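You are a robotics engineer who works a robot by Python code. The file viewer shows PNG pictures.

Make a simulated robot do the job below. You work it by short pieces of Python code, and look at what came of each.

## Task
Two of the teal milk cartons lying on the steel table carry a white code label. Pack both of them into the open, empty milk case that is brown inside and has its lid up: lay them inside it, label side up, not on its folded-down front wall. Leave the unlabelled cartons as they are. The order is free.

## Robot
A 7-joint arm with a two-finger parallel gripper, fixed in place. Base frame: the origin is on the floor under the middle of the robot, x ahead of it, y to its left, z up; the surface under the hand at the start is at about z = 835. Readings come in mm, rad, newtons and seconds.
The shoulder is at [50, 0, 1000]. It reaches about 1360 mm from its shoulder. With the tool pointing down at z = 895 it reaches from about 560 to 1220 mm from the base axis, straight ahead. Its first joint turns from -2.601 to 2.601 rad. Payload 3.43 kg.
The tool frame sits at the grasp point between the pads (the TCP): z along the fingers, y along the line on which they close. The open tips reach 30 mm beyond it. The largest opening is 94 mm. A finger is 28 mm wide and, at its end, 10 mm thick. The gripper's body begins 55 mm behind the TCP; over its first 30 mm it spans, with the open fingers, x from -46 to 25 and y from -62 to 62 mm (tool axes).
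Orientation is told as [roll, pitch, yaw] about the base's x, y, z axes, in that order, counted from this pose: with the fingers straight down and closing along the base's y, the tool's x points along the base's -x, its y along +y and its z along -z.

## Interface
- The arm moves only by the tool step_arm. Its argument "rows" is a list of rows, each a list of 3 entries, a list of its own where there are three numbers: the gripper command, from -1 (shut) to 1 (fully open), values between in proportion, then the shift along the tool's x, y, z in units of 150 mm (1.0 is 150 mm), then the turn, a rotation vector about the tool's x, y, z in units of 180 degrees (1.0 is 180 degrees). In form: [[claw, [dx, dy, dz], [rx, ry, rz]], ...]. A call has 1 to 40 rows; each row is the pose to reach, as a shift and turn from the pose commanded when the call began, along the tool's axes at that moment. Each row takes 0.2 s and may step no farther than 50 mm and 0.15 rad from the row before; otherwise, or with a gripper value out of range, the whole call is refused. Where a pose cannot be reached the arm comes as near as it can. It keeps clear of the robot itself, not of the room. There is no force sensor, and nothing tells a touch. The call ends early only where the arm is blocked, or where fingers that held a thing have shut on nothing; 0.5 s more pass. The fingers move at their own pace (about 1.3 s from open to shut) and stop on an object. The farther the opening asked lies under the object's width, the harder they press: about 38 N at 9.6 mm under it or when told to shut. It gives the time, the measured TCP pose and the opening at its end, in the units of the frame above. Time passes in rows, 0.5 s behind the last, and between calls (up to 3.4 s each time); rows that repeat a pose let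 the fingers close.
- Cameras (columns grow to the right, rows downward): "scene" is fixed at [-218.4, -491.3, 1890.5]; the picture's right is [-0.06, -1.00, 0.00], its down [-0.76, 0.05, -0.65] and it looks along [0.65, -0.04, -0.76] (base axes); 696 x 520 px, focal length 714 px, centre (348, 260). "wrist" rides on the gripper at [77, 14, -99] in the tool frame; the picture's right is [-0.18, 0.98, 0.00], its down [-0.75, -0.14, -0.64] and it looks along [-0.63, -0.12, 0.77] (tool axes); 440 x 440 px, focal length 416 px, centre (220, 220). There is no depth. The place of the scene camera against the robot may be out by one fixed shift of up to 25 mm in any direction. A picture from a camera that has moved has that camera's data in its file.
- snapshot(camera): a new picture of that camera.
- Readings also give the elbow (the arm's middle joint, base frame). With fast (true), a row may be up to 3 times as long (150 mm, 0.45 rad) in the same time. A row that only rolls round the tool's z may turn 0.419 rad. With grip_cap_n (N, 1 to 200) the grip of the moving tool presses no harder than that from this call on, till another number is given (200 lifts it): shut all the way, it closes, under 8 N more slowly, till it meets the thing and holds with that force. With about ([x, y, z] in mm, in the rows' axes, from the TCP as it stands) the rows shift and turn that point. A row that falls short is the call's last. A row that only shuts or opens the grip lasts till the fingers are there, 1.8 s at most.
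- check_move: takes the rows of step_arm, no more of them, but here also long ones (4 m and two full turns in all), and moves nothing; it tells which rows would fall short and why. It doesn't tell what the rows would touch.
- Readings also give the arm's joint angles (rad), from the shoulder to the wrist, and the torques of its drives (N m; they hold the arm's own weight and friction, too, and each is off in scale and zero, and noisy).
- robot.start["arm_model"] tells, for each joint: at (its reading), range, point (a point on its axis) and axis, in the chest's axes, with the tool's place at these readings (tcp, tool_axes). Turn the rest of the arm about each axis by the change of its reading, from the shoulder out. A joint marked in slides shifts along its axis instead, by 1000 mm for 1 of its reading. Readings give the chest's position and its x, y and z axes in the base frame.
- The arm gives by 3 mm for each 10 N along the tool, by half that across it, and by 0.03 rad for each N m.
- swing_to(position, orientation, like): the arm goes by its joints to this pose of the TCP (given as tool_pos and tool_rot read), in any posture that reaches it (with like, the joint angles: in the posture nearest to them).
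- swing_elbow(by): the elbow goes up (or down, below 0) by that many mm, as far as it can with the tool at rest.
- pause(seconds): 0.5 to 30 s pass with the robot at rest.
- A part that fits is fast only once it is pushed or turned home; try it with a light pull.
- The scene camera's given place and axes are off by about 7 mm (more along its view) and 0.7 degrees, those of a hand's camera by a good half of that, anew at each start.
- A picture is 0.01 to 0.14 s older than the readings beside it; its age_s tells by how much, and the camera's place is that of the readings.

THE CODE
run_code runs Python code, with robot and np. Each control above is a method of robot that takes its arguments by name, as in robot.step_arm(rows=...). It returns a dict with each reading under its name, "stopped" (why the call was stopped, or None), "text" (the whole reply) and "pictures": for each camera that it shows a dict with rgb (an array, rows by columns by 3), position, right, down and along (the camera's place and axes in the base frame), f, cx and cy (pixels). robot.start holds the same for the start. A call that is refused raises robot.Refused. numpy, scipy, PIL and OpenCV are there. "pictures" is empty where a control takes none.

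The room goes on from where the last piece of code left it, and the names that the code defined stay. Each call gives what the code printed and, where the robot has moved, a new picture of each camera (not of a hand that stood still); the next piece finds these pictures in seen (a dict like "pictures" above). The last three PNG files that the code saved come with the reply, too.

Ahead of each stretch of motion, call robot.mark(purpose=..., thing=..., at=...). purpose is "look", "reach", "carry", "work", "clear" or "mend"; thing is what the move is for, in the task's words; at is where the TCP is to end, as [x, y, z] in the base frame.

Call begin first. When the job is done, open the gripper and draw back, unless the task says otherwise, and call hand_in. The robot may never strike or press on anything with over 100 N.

Request:
begin()

```text
The code runs in /workdir/runs/start0.
clock: 0.0
tool_pos: [688.3, -706.5, 1085.4]
tool_rot: [-0.002, 0.0, -0.001]
gripper_width: 94.1
joint angles: [0.836, 1.862, 0.222, 0.274, 0.0, -1.862, -0.836]
joint torques: [-0.51, 40.42, 8.84, 8.56, -0.21, -0.19, -0.2]
elbow: [623.7, -636.3, 1256.7]
chest position: [0.5, 0.5, 1001.1]
chest axes: [[1.0, 0.0002, 0.0], [-0.0002, 1.0, 0.0], [0.0, 0.0, 1.0]]
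at 0 s; pictures: scene, wrist
```

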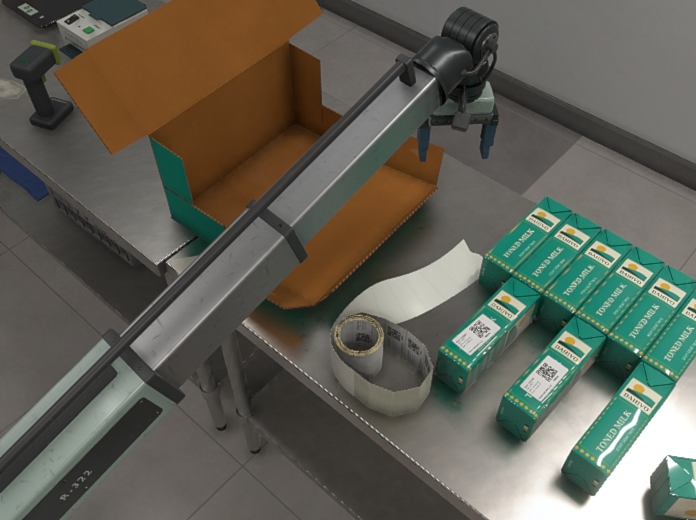

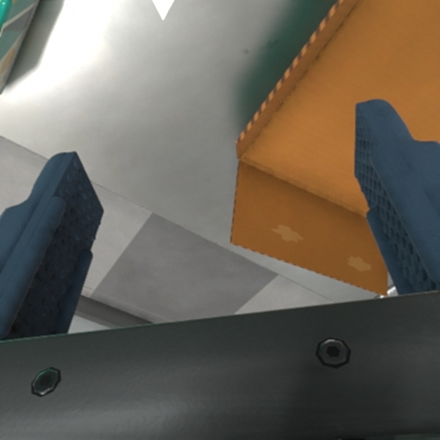

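```python
import numpy as np, cv2
from PIL import Image
s=robot.start
print(s.keys())
for k,v in s.items():
    if k!='pictures': print(k,v)
for c,p in s['pictures'].items():
    print(c,{k:v for k,v in p.items() if k!='rgb'})
sc=s['pictures']['scene']
im=Image.fromarray(sc['rgb'])
im.resize((1392,1040),Image.LANCZOS).save('full.png')
im.crop((420,250,620,450)).resize((1200,1200),Image.BICUBIC).save('cart.png')
im.crop((130,20,470,330)).resize((1360,1240),Image.BICUBIC).save('box.png')
```

```text
dict_keys(['stopped', 'text', 'clock', 'tool_pos', 'tool_rot', 'gripper_width', 'joint angles', 'joint torques', 'elbow', 'chest position', 'chest axes', 'pictures', 'arm_model'])
stopped None
text clock: 0.0
tool_pos: [688.3, -706.5, 1085.4]
tool_rot: [-0.002, 0.0, -0.001]
gripper_width: 94.1
joint angles: [0.836, 1.862, 0.222, 0.274, 0.0, -1.862, -0.836]
joint torques: [-0.51, 40.42, 8.84, 8.56, -0.21, -0.19, -0.2]
elbow: [623.7, -636.3, 1256.7]
chest position: [0.5, 0.5, 1001.1]
chest axes: [[1.0, 0.0002, 0.0], [-0.0002, 1.0, 0.0], [0.0, 0.0, 1.0]]
clock 0.0
tool_pos [688.3, -706.5, 1085.4]
tool_rot [-0.002, 0.0, -0.001]
gripper_width 94.1
joint angles [0.836, 1.862, 0.222, 0.274, 0.0, -1.862, -0.836]
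joint torques [-0.51, 40.42, 8.84, 8.56, -0.21, -0.19, -0.2]
elbow [623.7, -636.3, 1256.7]
chest position [0.5, 0.5, 1001.1]
chest axes [[1.0, 0.0002, 0.0], [-0.0002, 1.0, 0.0], [0.0, 0.0, 1.0]]
arm_model {'at': [0.83566, 1.86244, 0.22183, 0.27367, 0.0, -1.86227, -0.83531], 'range': [[-2.56563, 2.56563], [0.66323, 2.40855], [0.0, 0.33161], [0.0, 0.33161], [-2.86234, 2.86234], [-2.00713, 2.00713], [-3.00197, 3.00197]], 'point': [[50.0, 0.0, -130.0], [50.0, 0.0, 0.0], [436.6, -427.5, 173.0], [625.3, -636.1, 257.4], [625.3, -636.1, 257.4], [689.5, -707.2, 286.2], [689.5, -707.2, 221.2]], 'axis': [[0.0, 0.0, -1.0], [-0.7417, -0.6707, 0.0], [0.6424, -0.7104, 0.2875], [0.6424, -0.7104, 0.2875], [0.6424, -0.7104, 0.2875], [-0.7417, -0.6708, -0.0001], [0.0001, 0.0, -1.0]], 'slides': [False, False, True, True, False, False, False], 'tcp': [689.5, -707.2, 86.2], 'tool_axes': [[-1.0, 0.0003, -0.0001], [0.0003, 1.0, 0.0], [0.0001, 0.0, -1.0]]}
scene {'position': array([-218.4, -491.3, 1890.5]), 'right': array([-0.0628, -0.998 ,  0.    ]), 'down': array([-0.7575,  0.0476, -0.651 ]), 'along': array([ 0.6498, -0.0409, -0.759 ]), 'f': 714.3, 'cx': 348.0, 'cy': 260.0, 'age_s': 0.015}
wrist {'position': array([ 613. , -692.4, 1184.3]), 'right': array([1.841e-01, 9.829e-01, 2.000e-04]), 'down': array([ 0.7527, -0.1411,  0.6431]), 'along': array([ 0.6321, -0.1183, -0.7658]), 'f': 416.4, 'cx': 220.0, 'cy': 220.0, 'age_s': 0.033}
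at 0 s; pictures: full.png, cart.png, box.png
```

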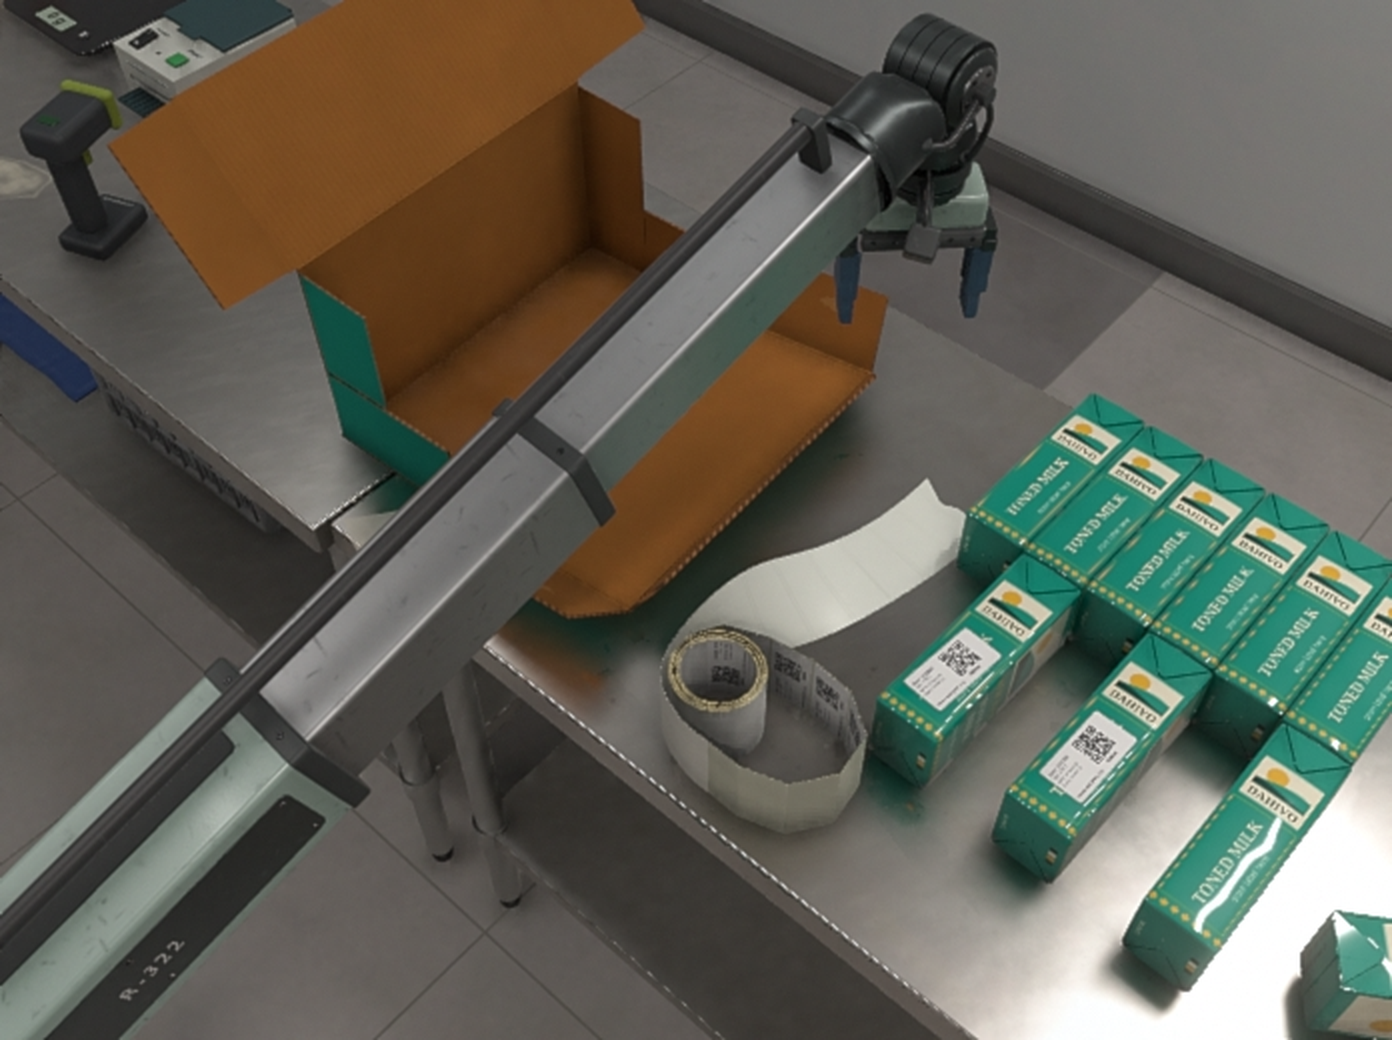

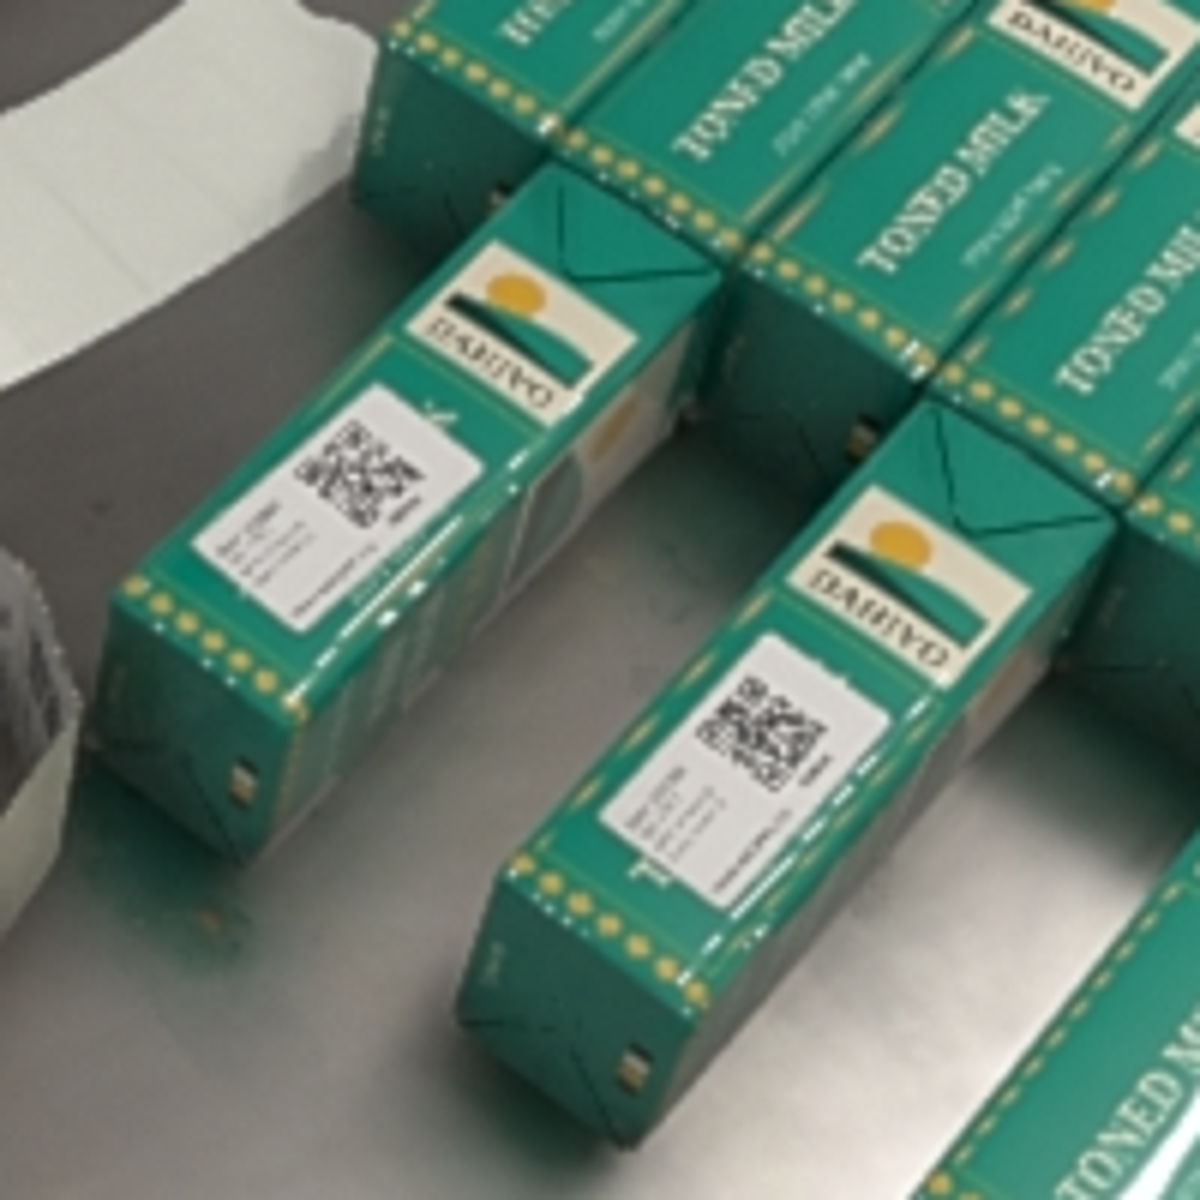

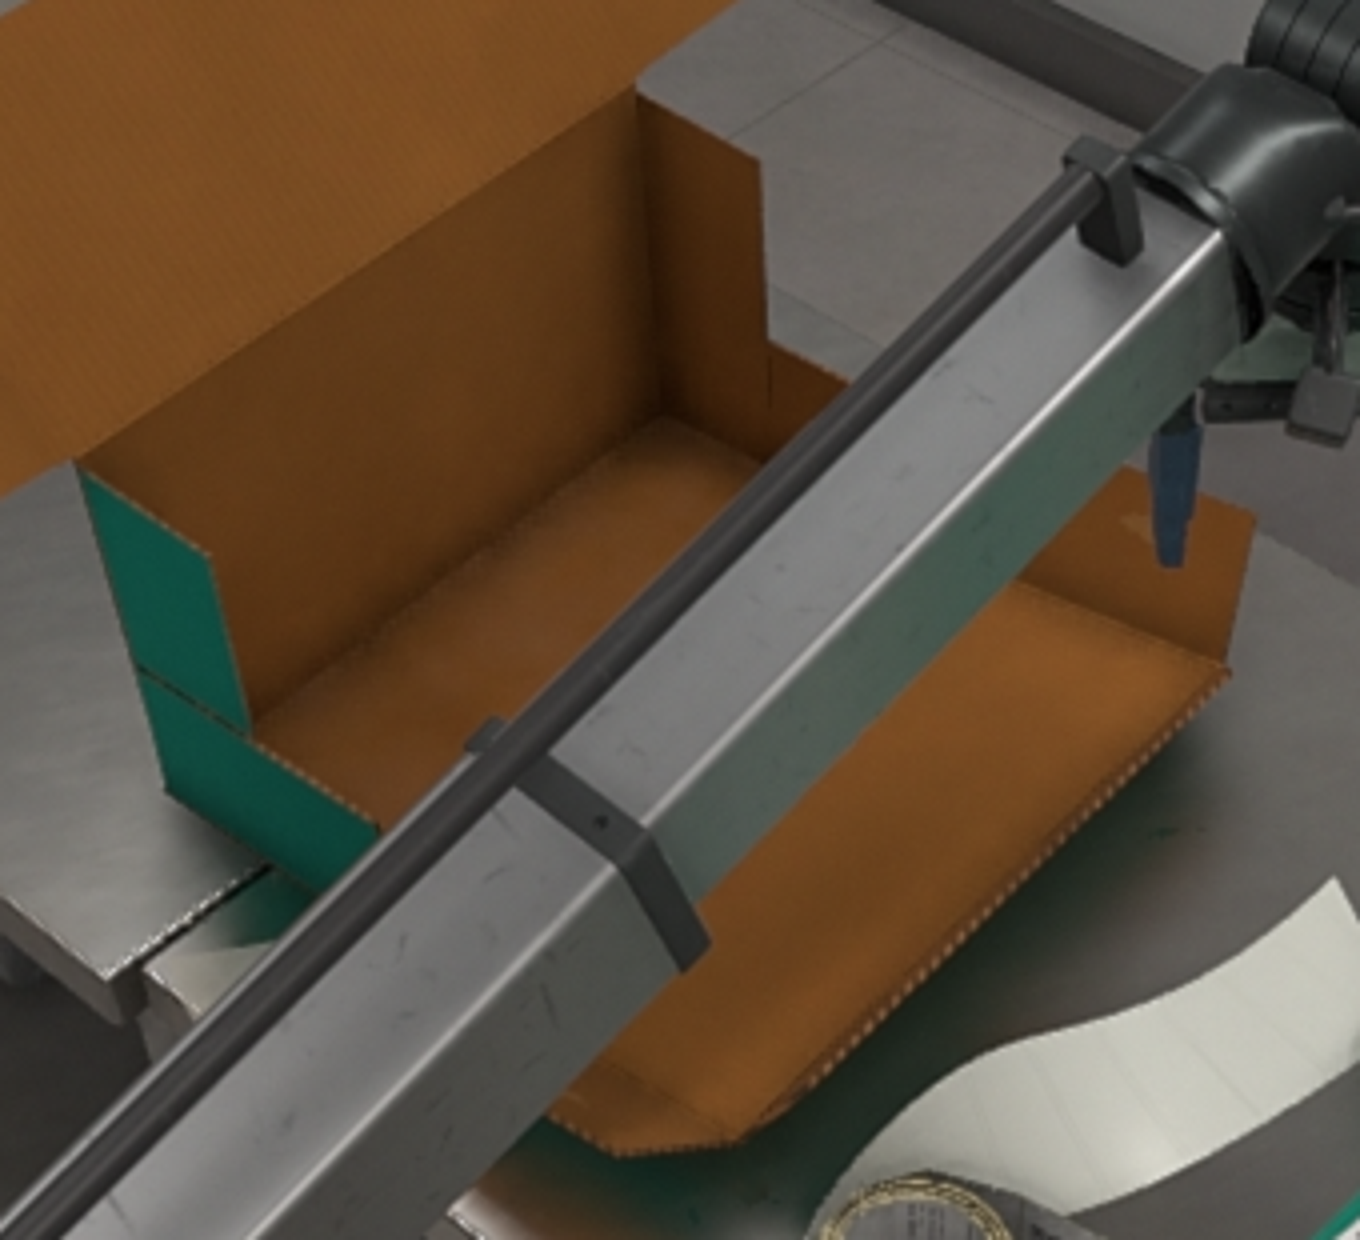

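```python
np.set_printoptions(precision=1,suppress=True)
def ray(p,u,v):
    d=np.array(p['along'])+np.array(p['right'])*(u-p['cx'])/p['f']+np.array(p['down'])*(v-p['cy'])/p['f']
    return np.array(p['position'],float),d/np.linalg.norm(d)
def onz(p,u,v,z):
    o,d=ray(p,u,v); return o+d*(z-o[2])/d[2]
def proj(p,X):
    r=np.array(X,float)-p['position']; w=r@p['along']
    return np.array([p['cx']+p['f']*(r@p['right'])/w,p['cy']+p['f']*(r@p['down'])/w])
def height(p,top,base):
    o,d=ray(p,*top); t=((base[:2]-o[:2])@d[:2])/(d[:2]@d[:2]); return o+t*d
c=lambda u,v:(420+u/6,250+v/6)
b=lambda u,v:(130+u/4,20+v/4)
print('fingers',proj(sc,[688.3,-706.5+52,1055.4]),proj(sc,[688.3,-706.5-52,1055.4]))
for nm,bot,top in [('A r',c(250,868),c(297,718)),('A l',c(85,750),c(112,595)),('B r',c(630,1155),c(700,1015)),('B l',c(455,1020),c(500,870))]:
    B=onz(sc,*bot,835); print(nm,B,height(sc,top,B))
for z in (895,900,905):
  for nm,pts in [('A',[(112,595),(297,718),(725,268),(555,160)]),('B',[(500,870),(700,1015),(1120,520),(930,395)])]:
    P=np.array([onz(sc,*c(*q),z) for q in pts]); print(nm,z,P.mean(0),[round(np.linalg.norm(P[i]-P[(i+1)%4]),1) for i in range(4)], np.degrees(np.arctan2(*(P[2]+P[3]-P[0]-P[1])[[1,0]])))
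print('box')
for nm,bot,top in [('back near',b(166,792),b(78,460)),('back far',b(665,415),b(637,90)),('flap far',b(1230,672),b(1256,515))]:
    B=onz(sc,*bot,836); print(nm,B,height(sc,top,B))
print(onz(sc,*b(742,1140),836),onz(sc,*b(315,890),836),onz(sc,*b(765,465),836),onz(sc,*b(1015,578),836))
w=s['pictures']['wrist']
print(onz(w,238,155,836))
def tri(obs):
    A=np.zeros((3,3));bb=np.zeros(3)
    for p,uv in obs:
        o,d=ray(p,*uv);M=np.eye(3)-np.outer(d,d);A+=M;bb+=M@o
    X=np.linalg.solve(A,bb);return X,[proj(p,X)-uv for p,uv in obs]
print(tri([(sc,b(1230,672)),(w,(238,155))]))
print(tri([(sc,b(1256,515)),(w,(231,242))]))
print(tri([(sc,b(1336,877)),(w,(163,20))]))
```

```text
fingers [409.5 172.3] [469.4 169.8]
A r [ 376.5 -719.6  835. ] [ 375.5 -722.3  914.8]
A l [ 417.3 -679.   835. ] [ 417.3 -679.1  914.4]
B r [ 284.3 -806.2  835. ] [ 282.8 -808.5  914.8]
B l [ 326.5 -767.5  835. ] [ 326.9 -766.7  914.8]
A 895 [ 481.4 -781.7  895. ] [np.float64(61.3), np.float64(209.9), np.float64(60.0), np.float64(213.0)] -46.61665035145432
B 895 [ 387.8 -870.6  895. ] [np.float64(62.0), np.float64(210.5), np.float64(61.9), np.float64(212.0)] -46.814960409361575
A 900 [ 477.9 -780.3  900. ] [np.float64(61.0), np.float64(208.9), np.float64(59.7), np.float64(211.9)] -46.61665035145432
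B 900 [ 384.7 -868.7  900. ] [np.float64(61.7), np.float64(209.4), np.float64(61.6), np.float64(210.9)] -46.81496040936157
A 905 [ 474.3 -778.8  905. ] [np.float64(60.6), np.float64(207.8), np.float64(59.4), np.float64(210.8)] -46.61665035145431
B 905 [ 381.7 -866.8  905. ] [np.float64(61.4), np.float64(208.4), np.float64(61.3), np.float64(209.8)] -46.814960409361575
box
back near [ 820.2 -194.4  836. ] [ 820.4 -195.  1052.7]
back far [1108.5 -454.2  836. ] [1108.5 -451.3 1050.3]
flap far [ 874. -751.  836.] [ 873.3 -753.6  945. ]
[ 579.  -481.4  836. ] [ 747.5 -274.9  836. ] [1059.9 -510.5  836. ] [ 955.3 -643.9  836. ]
[ 823.1 -714.   836. ]
(array([ 738.6, -711.9,  970.5]), [array([-3.5, -1.4]), array([-11.3,  -3.3])])
(array([ 663.1, -701.4, 1128.5]), [array([-1. , -0.7]), array([-9. , -4.9])])
(array([ 679.5, -756. ,  886.6]), [array([-6.6,  0.1]), array([-18.5,   1.3])])
at 0 s; pictures: none, as the robot has not moved
```

```python
def crop(p,box,k,name):
    im=Image.fromarray(p['rgb']).crop(box); im.resize((im.width*k,im.height*k),Image.BICUBIC).save(name)
crop(sc,(390,0,520,170),7,'hand.png')
crop(w,(0,0,440,440),3,'w.png')
```

```text
at 0 s; pictures: hand.png, w.png
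```

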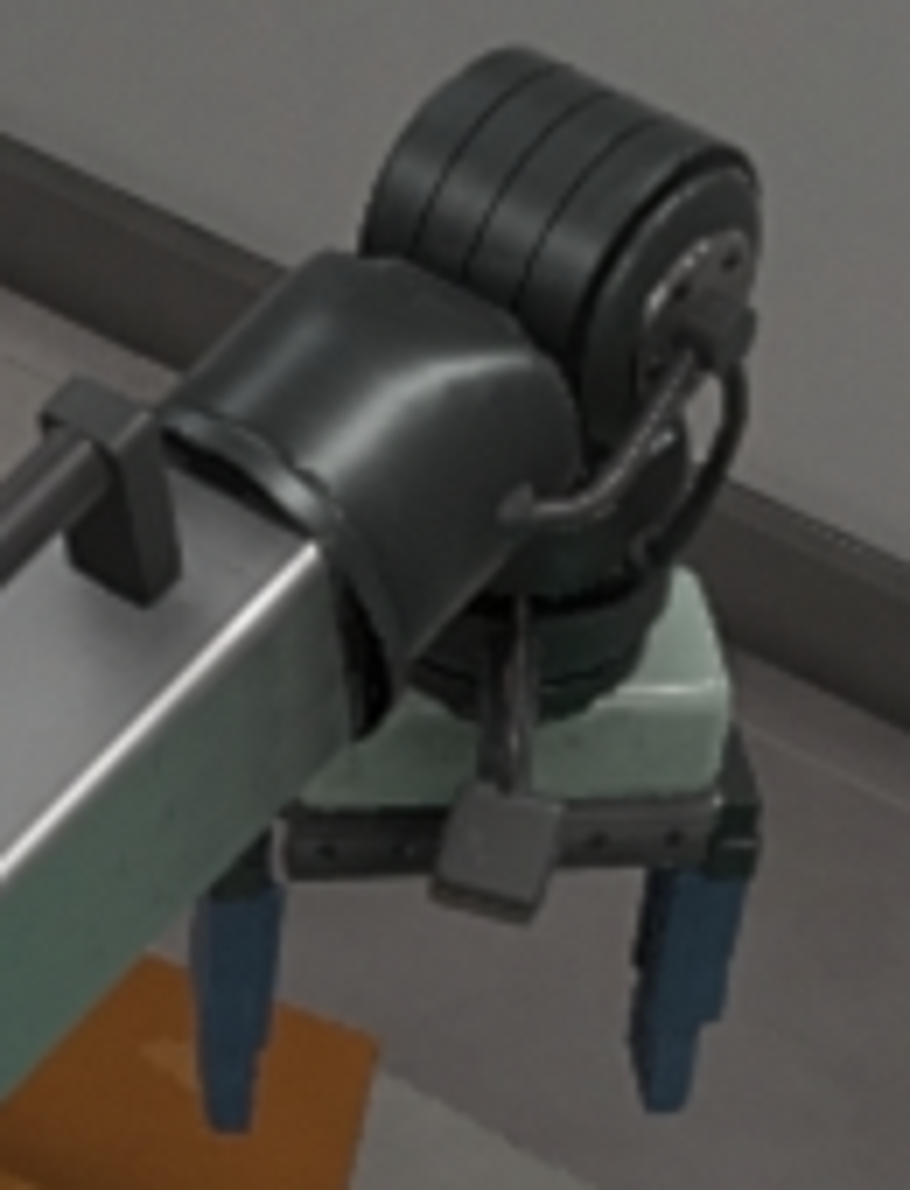

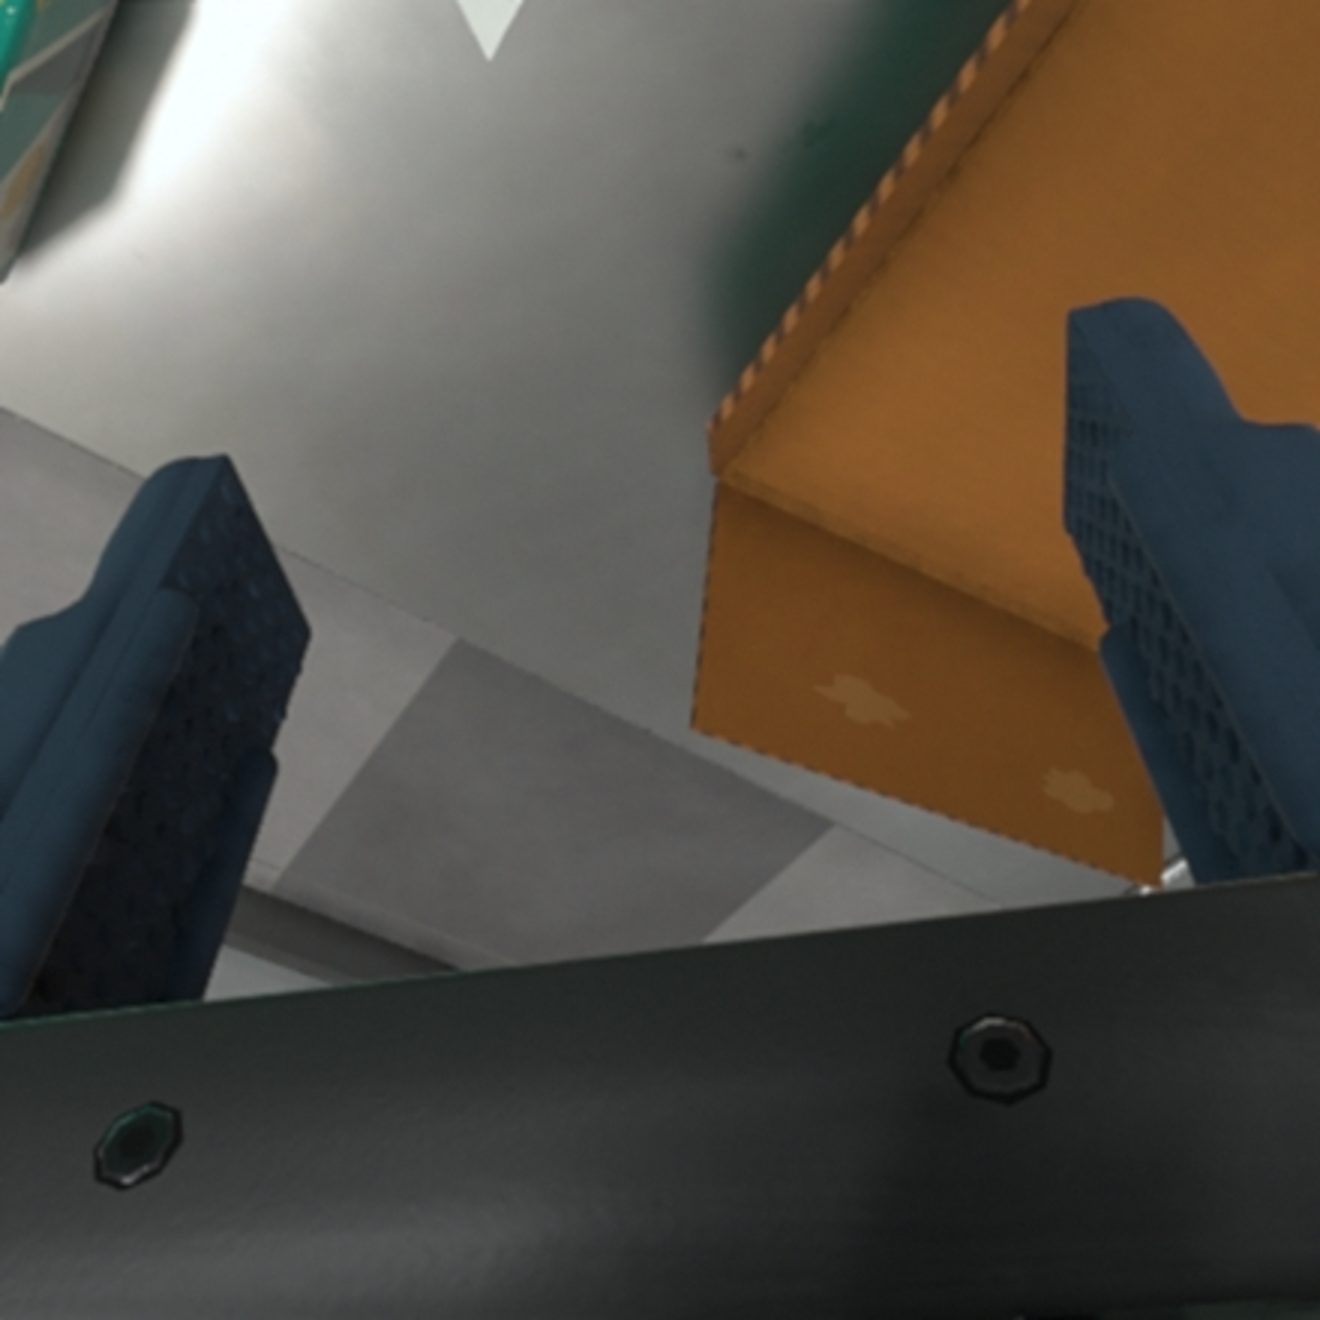

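```python
from scipy.spatial.transform import Rotation as Ro
from scipy.optimize import least_squares
R0=np.diag([-1.,1,-1])
def Rt(rot): return Ro.from_euler('xyz',rot).as_matrix()@R0
def fixs(p,x):
    R=Ro.from_rotvec(x[3:6]).as_matrix(); q=dict(p); q['position']=p['position']+x[:3]
    for k in('right','down','along'): q[k]=R@p[k]
    return q
def fixw(p,x):
    T=p['T']; R=Ro.from_rotvec(T@x[9:12]).as_matrix(); q=dict(p); q['position']=p['position']+T@x[6:9]
    for k in('right','down','along'): q[k]=R@p[k]
    return q
def fix(p,x): return fixw(p,x) if 'T' in p else fixs(p,x)
w=dict(w); w['T']=Rt(s['tool_rot']); P0=np.array(s['tool_pos']); T0=w['T']
h=lambda u,v:(390+u/7,v/7)
for t in [(10,-47,30),(-10,-47,30),(10,47,30),(-10,47,30)]: print(t,proj(w,P0+T0@t)*3)
known=[(sc,h(228,1134),P0+T0@[10,52,30],1.),(sc,h(663,1111),P0+T0@[10,-52,30],1.),
 (w,(228/3,456/3),P0+T0@[10,-47,30],5),(w,(311/3,635/3),P0+T0@[-10,-47,30],5),(w,(1069/3,313/3),P0+T0@[10,47,30],5),(w,(1064/3,525/3),P0+T0@[-10,47,30],5)]
ties=[([(sc,b(1336,877)),(w,(490/3,61/3))],836,3),
      ([(sc,b(1256,515)),(w,(692/3,727/3))],None,0),
      ([(sc,b(1232,670)),(w,(709/3,430/3))],None,0),
      ([(sc,(1163/2,271/2)),(w,(272/3,890/3))],None,0)][:3]
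def solve():
    X0=[tri(o)[0] for o,_,_ in ties]
    def f(v):
        x=v[:12]; r=[x[:3]/14,x[3:6]/0.009,x[6:9]/3,x[9:12]/0.005]
        for p,uv,X,sg in known: r.append((proj(fix(p,x),X)-uv)/sg)
        for i,(o,z,sz) in enumerate(ties):
            X=v[12+3*i:15+3*i]
            for p,uv in o: r.append((proj(fix(p,x),X)-uv)/(1.2 if 'T' in p else .7))
            if z is not None: r.append([(X[2]-z)/sz])
        return np.concatenate(r)
    res=least_squares(f,np.concatenate([np.zeros(12)]+X0),x_scale='jac')
    print('cost',res.cost,'res',res.fun); v=res.x
    print(v[:3],np.degrees(v[3:6]),v[6:9],np.degrees(v[9:12])); print(v[12:].reshape(-1,3))
    return v[:12],v[12:].reshape(-1,3)
cal,XX=solve(); S=fix(sc,cal)
for nm,bot,top in [('A r',c(250,868),c(297,718)),('B r',c(630,1155),c(700,1015))]:
    B=onz(S,*bot,835); print(nm,B,height(S,top,B))
for nm,pts in [('A',[(112,595),(297,718),(725,268),(555,160)]),('B',[(500,870),(700,1015),(1120,520),(930,395)])]:
    P=np.array([onz(S,*c(*q),914) for q in pts]); print(nm,P.mean(0),[round(np.linalg.norm(P[i]-P[(i+1)%4]),1) for i in range(4)], np.degrees(np.arctan2(*(P[2]+P[3]-P[0]-P[1])[[1,0]])))
```

```text
(10, -47, 30) [251.4 447. ]
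(-10, -47, 30) [312.4 581.5]
(10, 47, 30) [1066.2  307.8]
(-10, 47, 30) [1062.5  464.1]
cost 11.107620617890001 res [ 0.1  1.  -1.1  1.   1.1 -0.1  0.4  0.3  1.2  0.1  0.1 -0.4  0.4 -0.4
 -0.8 -0.2  0.8  1.1 -0.6 -1.9 -0.3  1.5 -0.2 -2.3 -0.8  0.  -0.5  0.1
  0.   0.4  0.3  0.3  0.2  0.6  0.2  0.4  0.1]
[  1.2  13.6 -15.4] [ 0.5  0.6 -0. ] [1.2 0.9 3.6] [ 0.   0.  -0.1]
[[ 690.8 -751.1  836.1]
 [ 821.9 -722.2  954. ]
 [ 770.1 -707.9  901.4]]
A r [ 354.3 -691.6  835. ] [ 353.2 -694.6  914.5]
B r [ 264.1 -776.2  835. ] [ 262.5 -778.7  914.8]
A [ 442.2 -746.7  914. ] [np.float64(58.7), np.float64(198.9), np.float64(57.3), np.float64(201.8)] -46.89362748967213
B [ 352.7 -831.6  914. ] [np.float64(59.4), np.float64(199.4), np.float64(59.1), np.float64(200.8)] -46.9925404307315
at 0 s; pictures: none, as the robot has not moved
```

```python
from scipy.spatial.transform import Slerp
cmd={'p':np.array(s['tool_pos'],float),'R':Rt([0,0,0])}
def mkrows(poses,claws):
    rows=[]
    for (p,R),g in zip(poses,claws):
        d=cmd['R'].T@(p-cmd['p'])/150; r=Ro.from_matrix(cmd['R'].T@R).as_rotvec()/np.pi
        rows.append([float(g),d.tolist(),r.tolist()])
    return rows
def path(wps,step=36,blend=40,astep=.11,nmin=3):
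    # wps: (pos, R); corners rounded, eased at both ends
    W=[(cmd['p'],cmd['R'])]+[(np.array(p,float),R) for p,R in wps]
    K=step/astep
    Q=[np.r_[p,Ro.from_matrix(R@cmd['R'].T).as_rotvec()*K] for p,R in W]
    pts=[Q[0]]
    for i in range(1,len(Q)-1):
        la=np.linalg.norm((Q[i]-Q[i-1])[:3]); lb=np.linalg.norm((Q[i+1]-Q[i])[:3])
        a=Q[i]+(Q[i-1]-Q[i])*min(.5,blend/la); e=Q[i]+(Q[i+1]-Q[i])*min(.5,blend/lb)
        pts+=[(1-t)**2*a+2*t*(1-t)*Q[i]+t*t*e for t in np.linspace(0,1,12)]
    pts=np.array(pts+[Q[-1]]); D=np.diff(pts,axis=0)
    L=np.r_[0,np.cumsum(np.maximum(np.linalg.norm(D[:,:3],axis=1),np.linalg.norm(D[:,3:],axis=1))+1e-9)]
    n=nmin
    while True:
        v=np.minimum(1,np.minimum((np.arange(n)+.8)/2.5,(n-np.arange(n)-.4)/3))
        if L[-1]/v.sum()*v.max()<=step: break
        n+=1
    ss=np.cumsum(v)/v.sum()*L[-1]
    out=np.array([np.interp(ss,L,pts[:,k]) for k in range(6)]).T
    return [(q[:3],Ro.from_rotvec(q[3:]/K).as_matrix()@cmd['R']) for q in out]
def run(poses,claws,**kw):
    if np.isscalar(claws): claws=[claws]*len(poses)
    r=robot.step_arm(rows=mkrows(poses,claws),**kw)
    if r['stopped'] is None: cmd['p'],cmd['R']=poses[-1]
    else: cmd['p'],cmd['R']=np.array(r['tool_pos']),Rt(r['tool_rot'])
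    print(r['text']); return r
Y=lambda deg:Rt([0,0,np.radians(deg)])
ps=path([((442,-747,1005),Y(-46.9))])
print(len(ps),robot.check_move(rows=mkrows(ps,[1]*len(ps)))['text'])
robot.mark(purpose='reach',thing='first labelled milk carton',at=[442,-747,1005])
r1=run(ps,1)
```

```text
10 every row is in reach
clock: 2.5
tool_pos: [442.9, -747.1, 1006.3]
tool_rot: [-0.001, 0.004, -0.817]
gripper_width: 94.1
joint angles: [1.086, 1.81, 0.161, 0.209, -0.002, -1.813, -0.271]
joint torques: [0.15, 35.89, 9.05, 7.45, -0.31, -0.31, -0.29]
elbow: [398.6, -661.3, 1182.0]
joints allow a turn about the tool's z of: [3.142, -2.618]
chest position: [0.5, 0.5, 1001.1]
chest axes: [[1.0, 0.0, 0.0], [0.0, 1.0, 0.0], [0.0, 0.0, 1.0]]
at 2 s; pictures: scene, wrist
```

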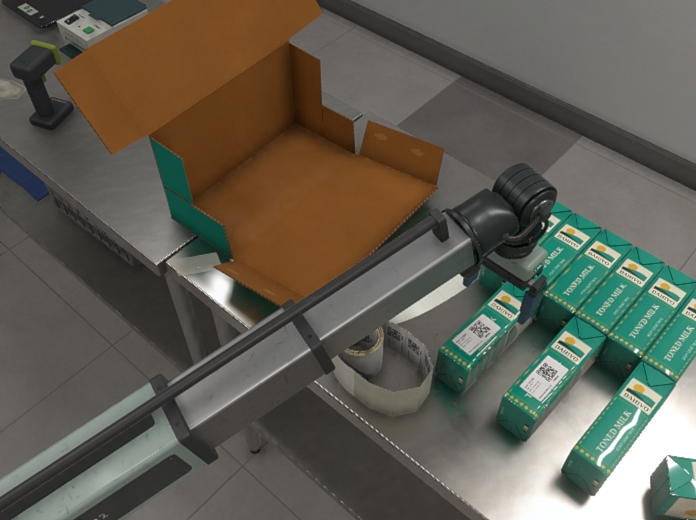

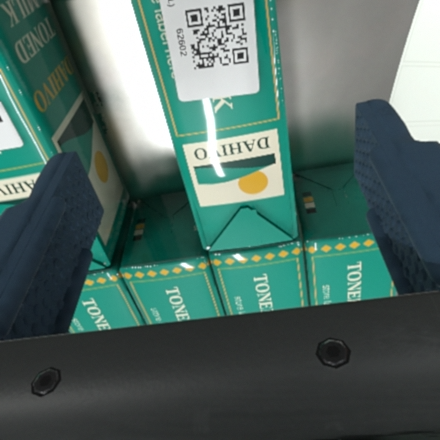

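```python
s1=seen['scene']; w1=dict(seen['wrist']); w1['T']=Rt(r1['tool_rot'])
crop(s1,(130,20,470,330),4,'box.png'); crop(w1,(0,0,440,440),3,'w.png'); crop(s1,(420,250,620,450),6,'cart.png')
```

```text
at 2 s; pictures: box.png, w.png, cart.png
```

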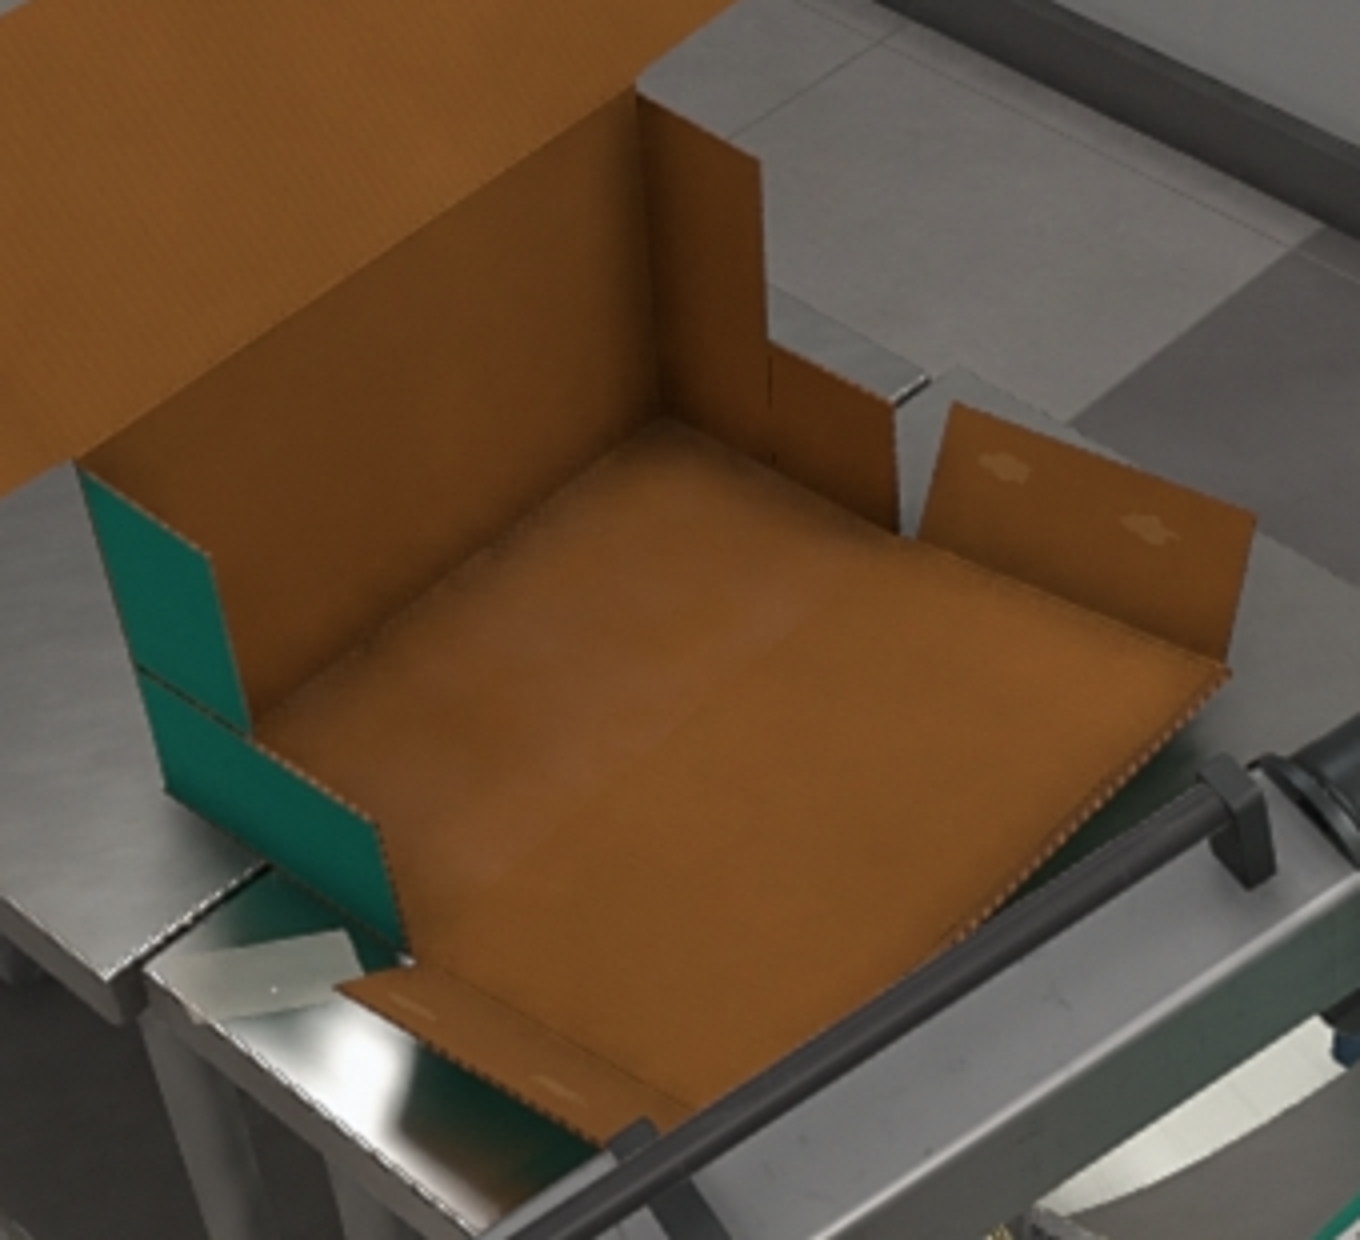

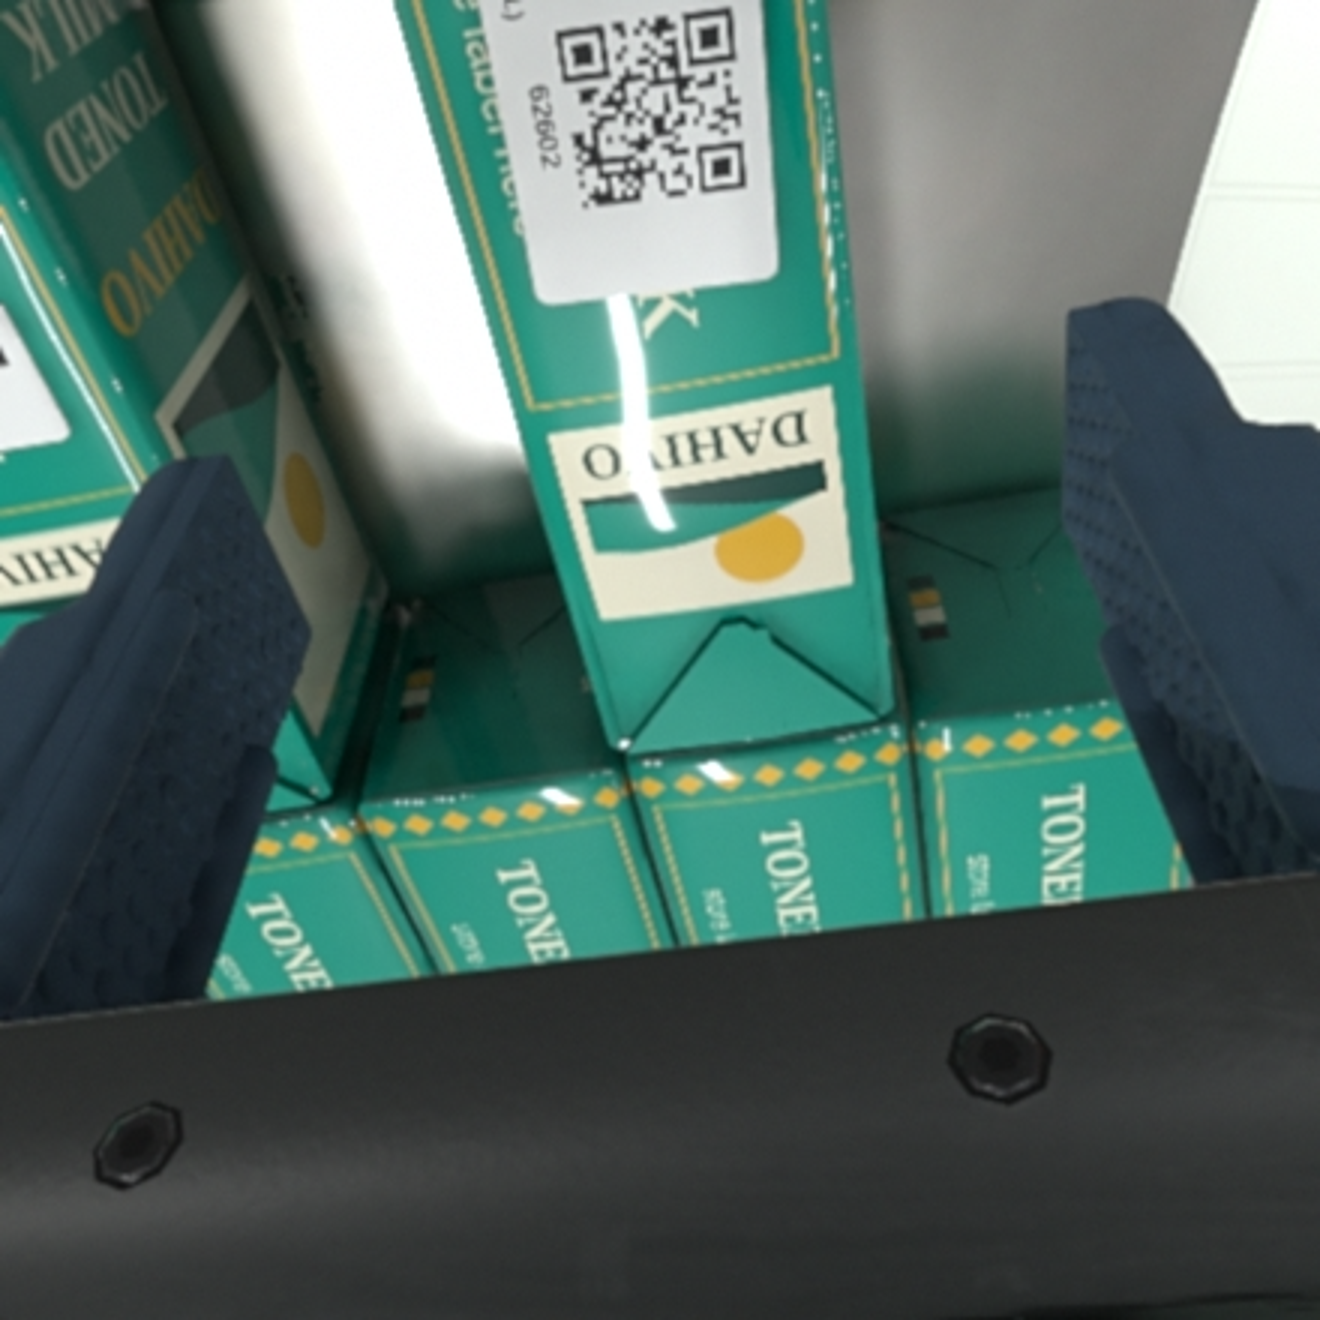

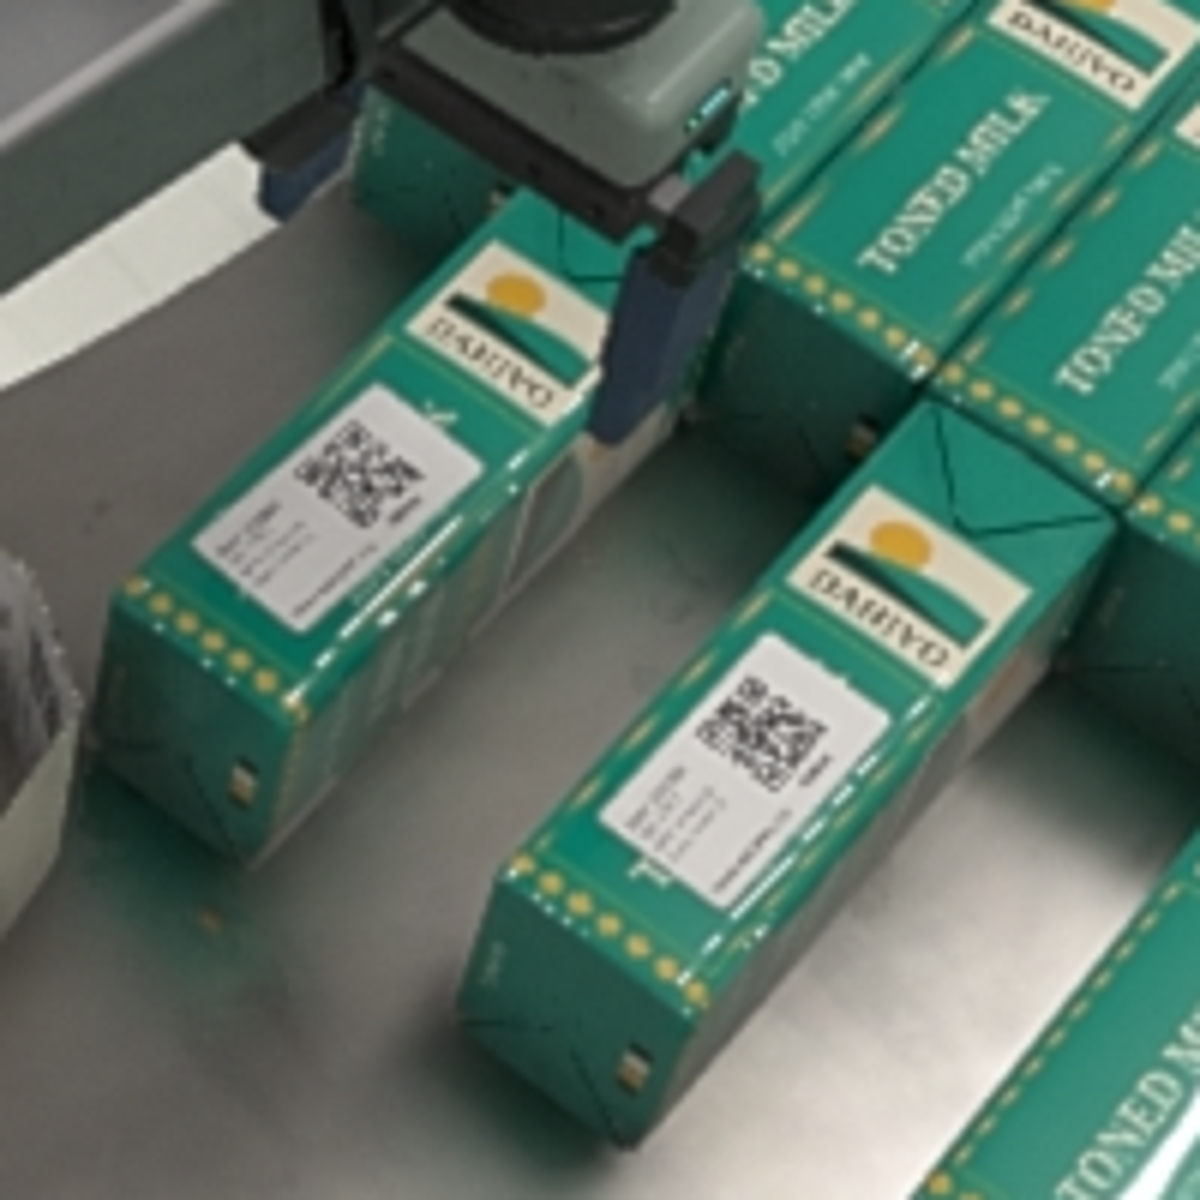

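```python
t3=lambda u,v:(u/3,v/3)
P1=np.array(r1['tool_pos']);T1=w1['T']
known=[(sc,h(228,1134),P0+T0@[13,52,30],1.),(sc,h(663,1111),P0+T0@[13,-52,30],1.),(s1,c(603,440),P1+T1@[13,-52,30],1.),
 (w,(228/3,456/3),P0+T0@[13,-47,29],4),(w,(311/3,635/3),P0+T0@[-13,-47,29],4),(w,(1069/3,313/3),P0+T0@[13,47,29],4),(w,(1064/3,525/3),P0+T0@[-13,47,29],4)]
ties=ties[:3]+[([(sc,c(516,294)),(w1,t3(759,548))],None,0),
 ([(sc,c(404,329)),(w1,t3(831,386))],None,0),([(sc,c(549,427)),(w1,t3(548,433))],None,0),
 ([(sc,c(638,337)),(w1,t3(602,621))],None,0),([(sc,c(494,239)),(w1,t3(853,583))],None,0),
 ([(sc,c(379,380)),(w1,t3(780,275))],None,0),([(sc,c(487,466)),(w1,t3(537,307))],None,0),
 ([(sc,c(768,629)),(w1,t3(72,439))],None,0),([(sc,c(862,438)),(w1,t3(418,690))],None,0),
 ([(s1,b(1148,528)),(w,t3(863,700))],None,0),([(s1,b(1005,466)),(w,t3(1078,791))],None,0),
 ([(sc,(1163/2,271/2)),(w,t3(272,890))],0,3)]
cal,XX=solve(); S=fix(sc,cal); W1=fix(w1,cal)
zt=XX[3:10,2].mean(); print('top',zt)
for nm,bot,top in [('A r',c(250,868),c(297,718)),('B r',c(630,1155),c(700,1015))]:
    B=onz(S,*top,zt-1); print(nm,B,height(S,bot,B))
for nm,pts in [('A',[(112,595),(297,718),(725,268),(555,160)]),('B',[(500,870),(700,1015),(1120,520),(930,395)])]:
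    P=np.array([onz(S,*c(*q),zt-1) for q in pts]); print(nm,P.mean(0),[round(np.linalg.norm(P[i]-P[(i+1)%4]),1) for i in range(4)], np.degrees(np.arctan2(*(P[2]+P[3]-P[0]-P[1])[[1,0]])))
for q in [(393,0),(500,360),(612,752),(893,718),(860,360),(826,0)]: print(q,Y(-46.9).T@(onz(W1,*t3(*q),zt-2)-P1))
print('case')
C={}
for nm,bot,top,z in [('back near',b(166,792),b(78,460),835),('back far',b(665,415),b(637,90),839),('front near',b(410,955),b(376,822),835),('front far',b(900,537),b(894,405),839)]:
    B=onz(S,*bot,z); C[nm]=B; print(nm,B,height(S,top,B))
for a_,b_ in [('back near','back far'),('front near','front far'),('back near','front near'),('back far','front far')]:
    d=C[b_]-C[a_]; print(a_,b_,np.linalg.norm(d),np.degrees(np.arctan2(d[1],d[0])))
```

```text
cost 6.782549016287836 res [ 1.1  0.4 -1.4  1.1  1.9  0.5  0.8  0.4  0.9  0.2 -0.5  0.1  0.2 -0.2
 -0.1  0.2 -0.3 -0.4  0.4  0.   0.2 -0.5 -0.3  0.1 -0.3 -0.7 -0.5 -0.3
 -0.3 -0.1 -0.3 -0.1 -0.  -0.  -0.   0.5  0.2  0.3  0.1 -0.1  0.1  0.
  0.1  0.3 -0.1  0.  -0.1  0.1 -0.1  0.  -0.1  0.  -0.1 -0.  -0.  -0.2
  0.4  0.1  0.2 -0.4  0.1 -0.1  0.2  0.2 -0.1  0.  -0.1  0.2 -0.2  0.
 -0.2 -0.   0.   0.   0.   0.1  0.1  0.1  0.1  0.   0.2  0.   0.2 -0.1
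  0.2 -0.1  0.3 -0. ]
[ 14.9   5.8 -20. ] [0.6 1.  0.3] [2.3 1.1 2.7] [ 0.1 -0.1  0. ]
[[  690.8  -751.4   835.1]
 [  843.5  -726.2   931.4]
 [  774.7  -708.8   893.8]
 [  483.6  -778.4   918.3]
 [  475.6  -746.5   916.2]
 [  440.5  -779.2   916.6]
 [  469.5  -809.9   915.1]
 [  503.7  -776.4   916.6]
 [  456.3  -734.9   919.7]
 [  427.8  -759.6   918.6]
 [  373.2  -822.5   918.1]
 [  456.8  -877.    878.6]
 [  867.1  -677.8   904.6]
 [  928.   -611.5   896.5]
 [ 1921.7 -1517.7    -0. ]]
top 917.3034771508052
A r [ 355.5 -696.6  916.3] [ 356.5 -693.7  836.8]
B r [ 266.7 -780.5  916.3] [ 268.1 -778.2  836.4]
A [ 443.1 -747.3  916.3] [np.float64(57.9), np.float64(195.9), np.float64(56.5), np.float64(198.7)] -46.66993864222706
B [ 355.4 -831.9  916.3] [np.float64(58.7), np.float64(196.5), np.float64(58.4), np.float64(197.9)] -46.7323140392118
(393, 0) [ 46.1 -28.7  91. ]
(500, 360) [ -8.  -28.4  91. ]
(612, 752) [-98.3 -28.8  91. ]
(893, 718) [-99.2  29.6  91. ]
(860, 360) [-18.7  29.4  91. ]
(826, 0) [35.4 29.2 91. ]
case
back near [ 784.3 -182.9  835. ] [ 785.4 -186.3 1047.1]
back far [1051.3 -433.8  839. ] [1051.3 -433.2 1046.7]
front near [ 670.7 -308.7  835. ] [ 670.1 -306.   928.8]
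front far [ 942. -558.  839.] [ 942.2 -555.   928.6]
back near back far 366.3925799666753 -43.222598481626896
front near front far 368.4862134112235 -42.5800997840163
back near front near 169.5104082510537 -132.09570957860964
back far front far 165.43414888067736 -131.35056473995985
at 2 s; pictures: none, as the robot has not moved
```

```python
ang=-42.6
U=np.array([np.cos(np.radians(ang)),np.sin(np.radians(ang)),0]); V=np.array([U[1],-U[0],0]); O=np.array([784.3,-184,0])
cs=lambda u,v,z:O+U*u+V*v+[0,0,z]
tocs=lambda X:np.array([(X-O)@U,(X-O)@V,X[2]])
def onu(p,uv,u):
    o,d=ray(p,*uv); return tocs(o+d*(u-(o-O)@U)/(d@U))
for k in C: print(k,tocs(C[k]))
print('tall flap',onu(S,b(208,553),0),onu(S,b(760,160),365),'lid corner',onu(S,(175/2,100/2),0))
gA=np.array([442.8,-747,892])
robot.mark(purpose='reach',thing='first labelled milk carton',at=gA.tolist())
ps=path([(gA,Y(-46.9))],step=30)
r2=run(ps+[ps[-1]],[1]*len(ps)+[-1])
crop(s1,(40,0,340,200),4,'lid.png')
```

```text
back near [ -0.7  -0.8 835. ]
back far [365.6   3.2 839. ]
front near [  0.7 168.7 835. ]
front far [369.2 168.5 839. ]
tall flap [  -0.    86.5 1042.7] [ 365.    83.9 1040.7] lid corner [   0.  -111.5 1173.9]
clock: 5.7
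tool_pos: [443.6, -747.0, 892.1]
tool_rot: [-0.001, 0.004, -0.816]
gripper_width: 65.0
joint angles: [1.086, 1.679, 0.152, 0.199, -0.002, -1.684, -0.271]
joint torques: [0.25, 35.72, 4.73, 3.04, -0.16, -0.28, -0.11]
elbow: [395.5, -660.2, 1081.5]
joints allow a turn about the tool's z of: [3.142, -2.618]
chest position: [0.5, 0.5, 1001.1]
chest axes: [[1.0, 0.0, 0.0], [0.0, 1.0, 0.0], [0.0, 0.0, 1.0]]
at 6 s; pictures: scene, wrist, lid.png
```

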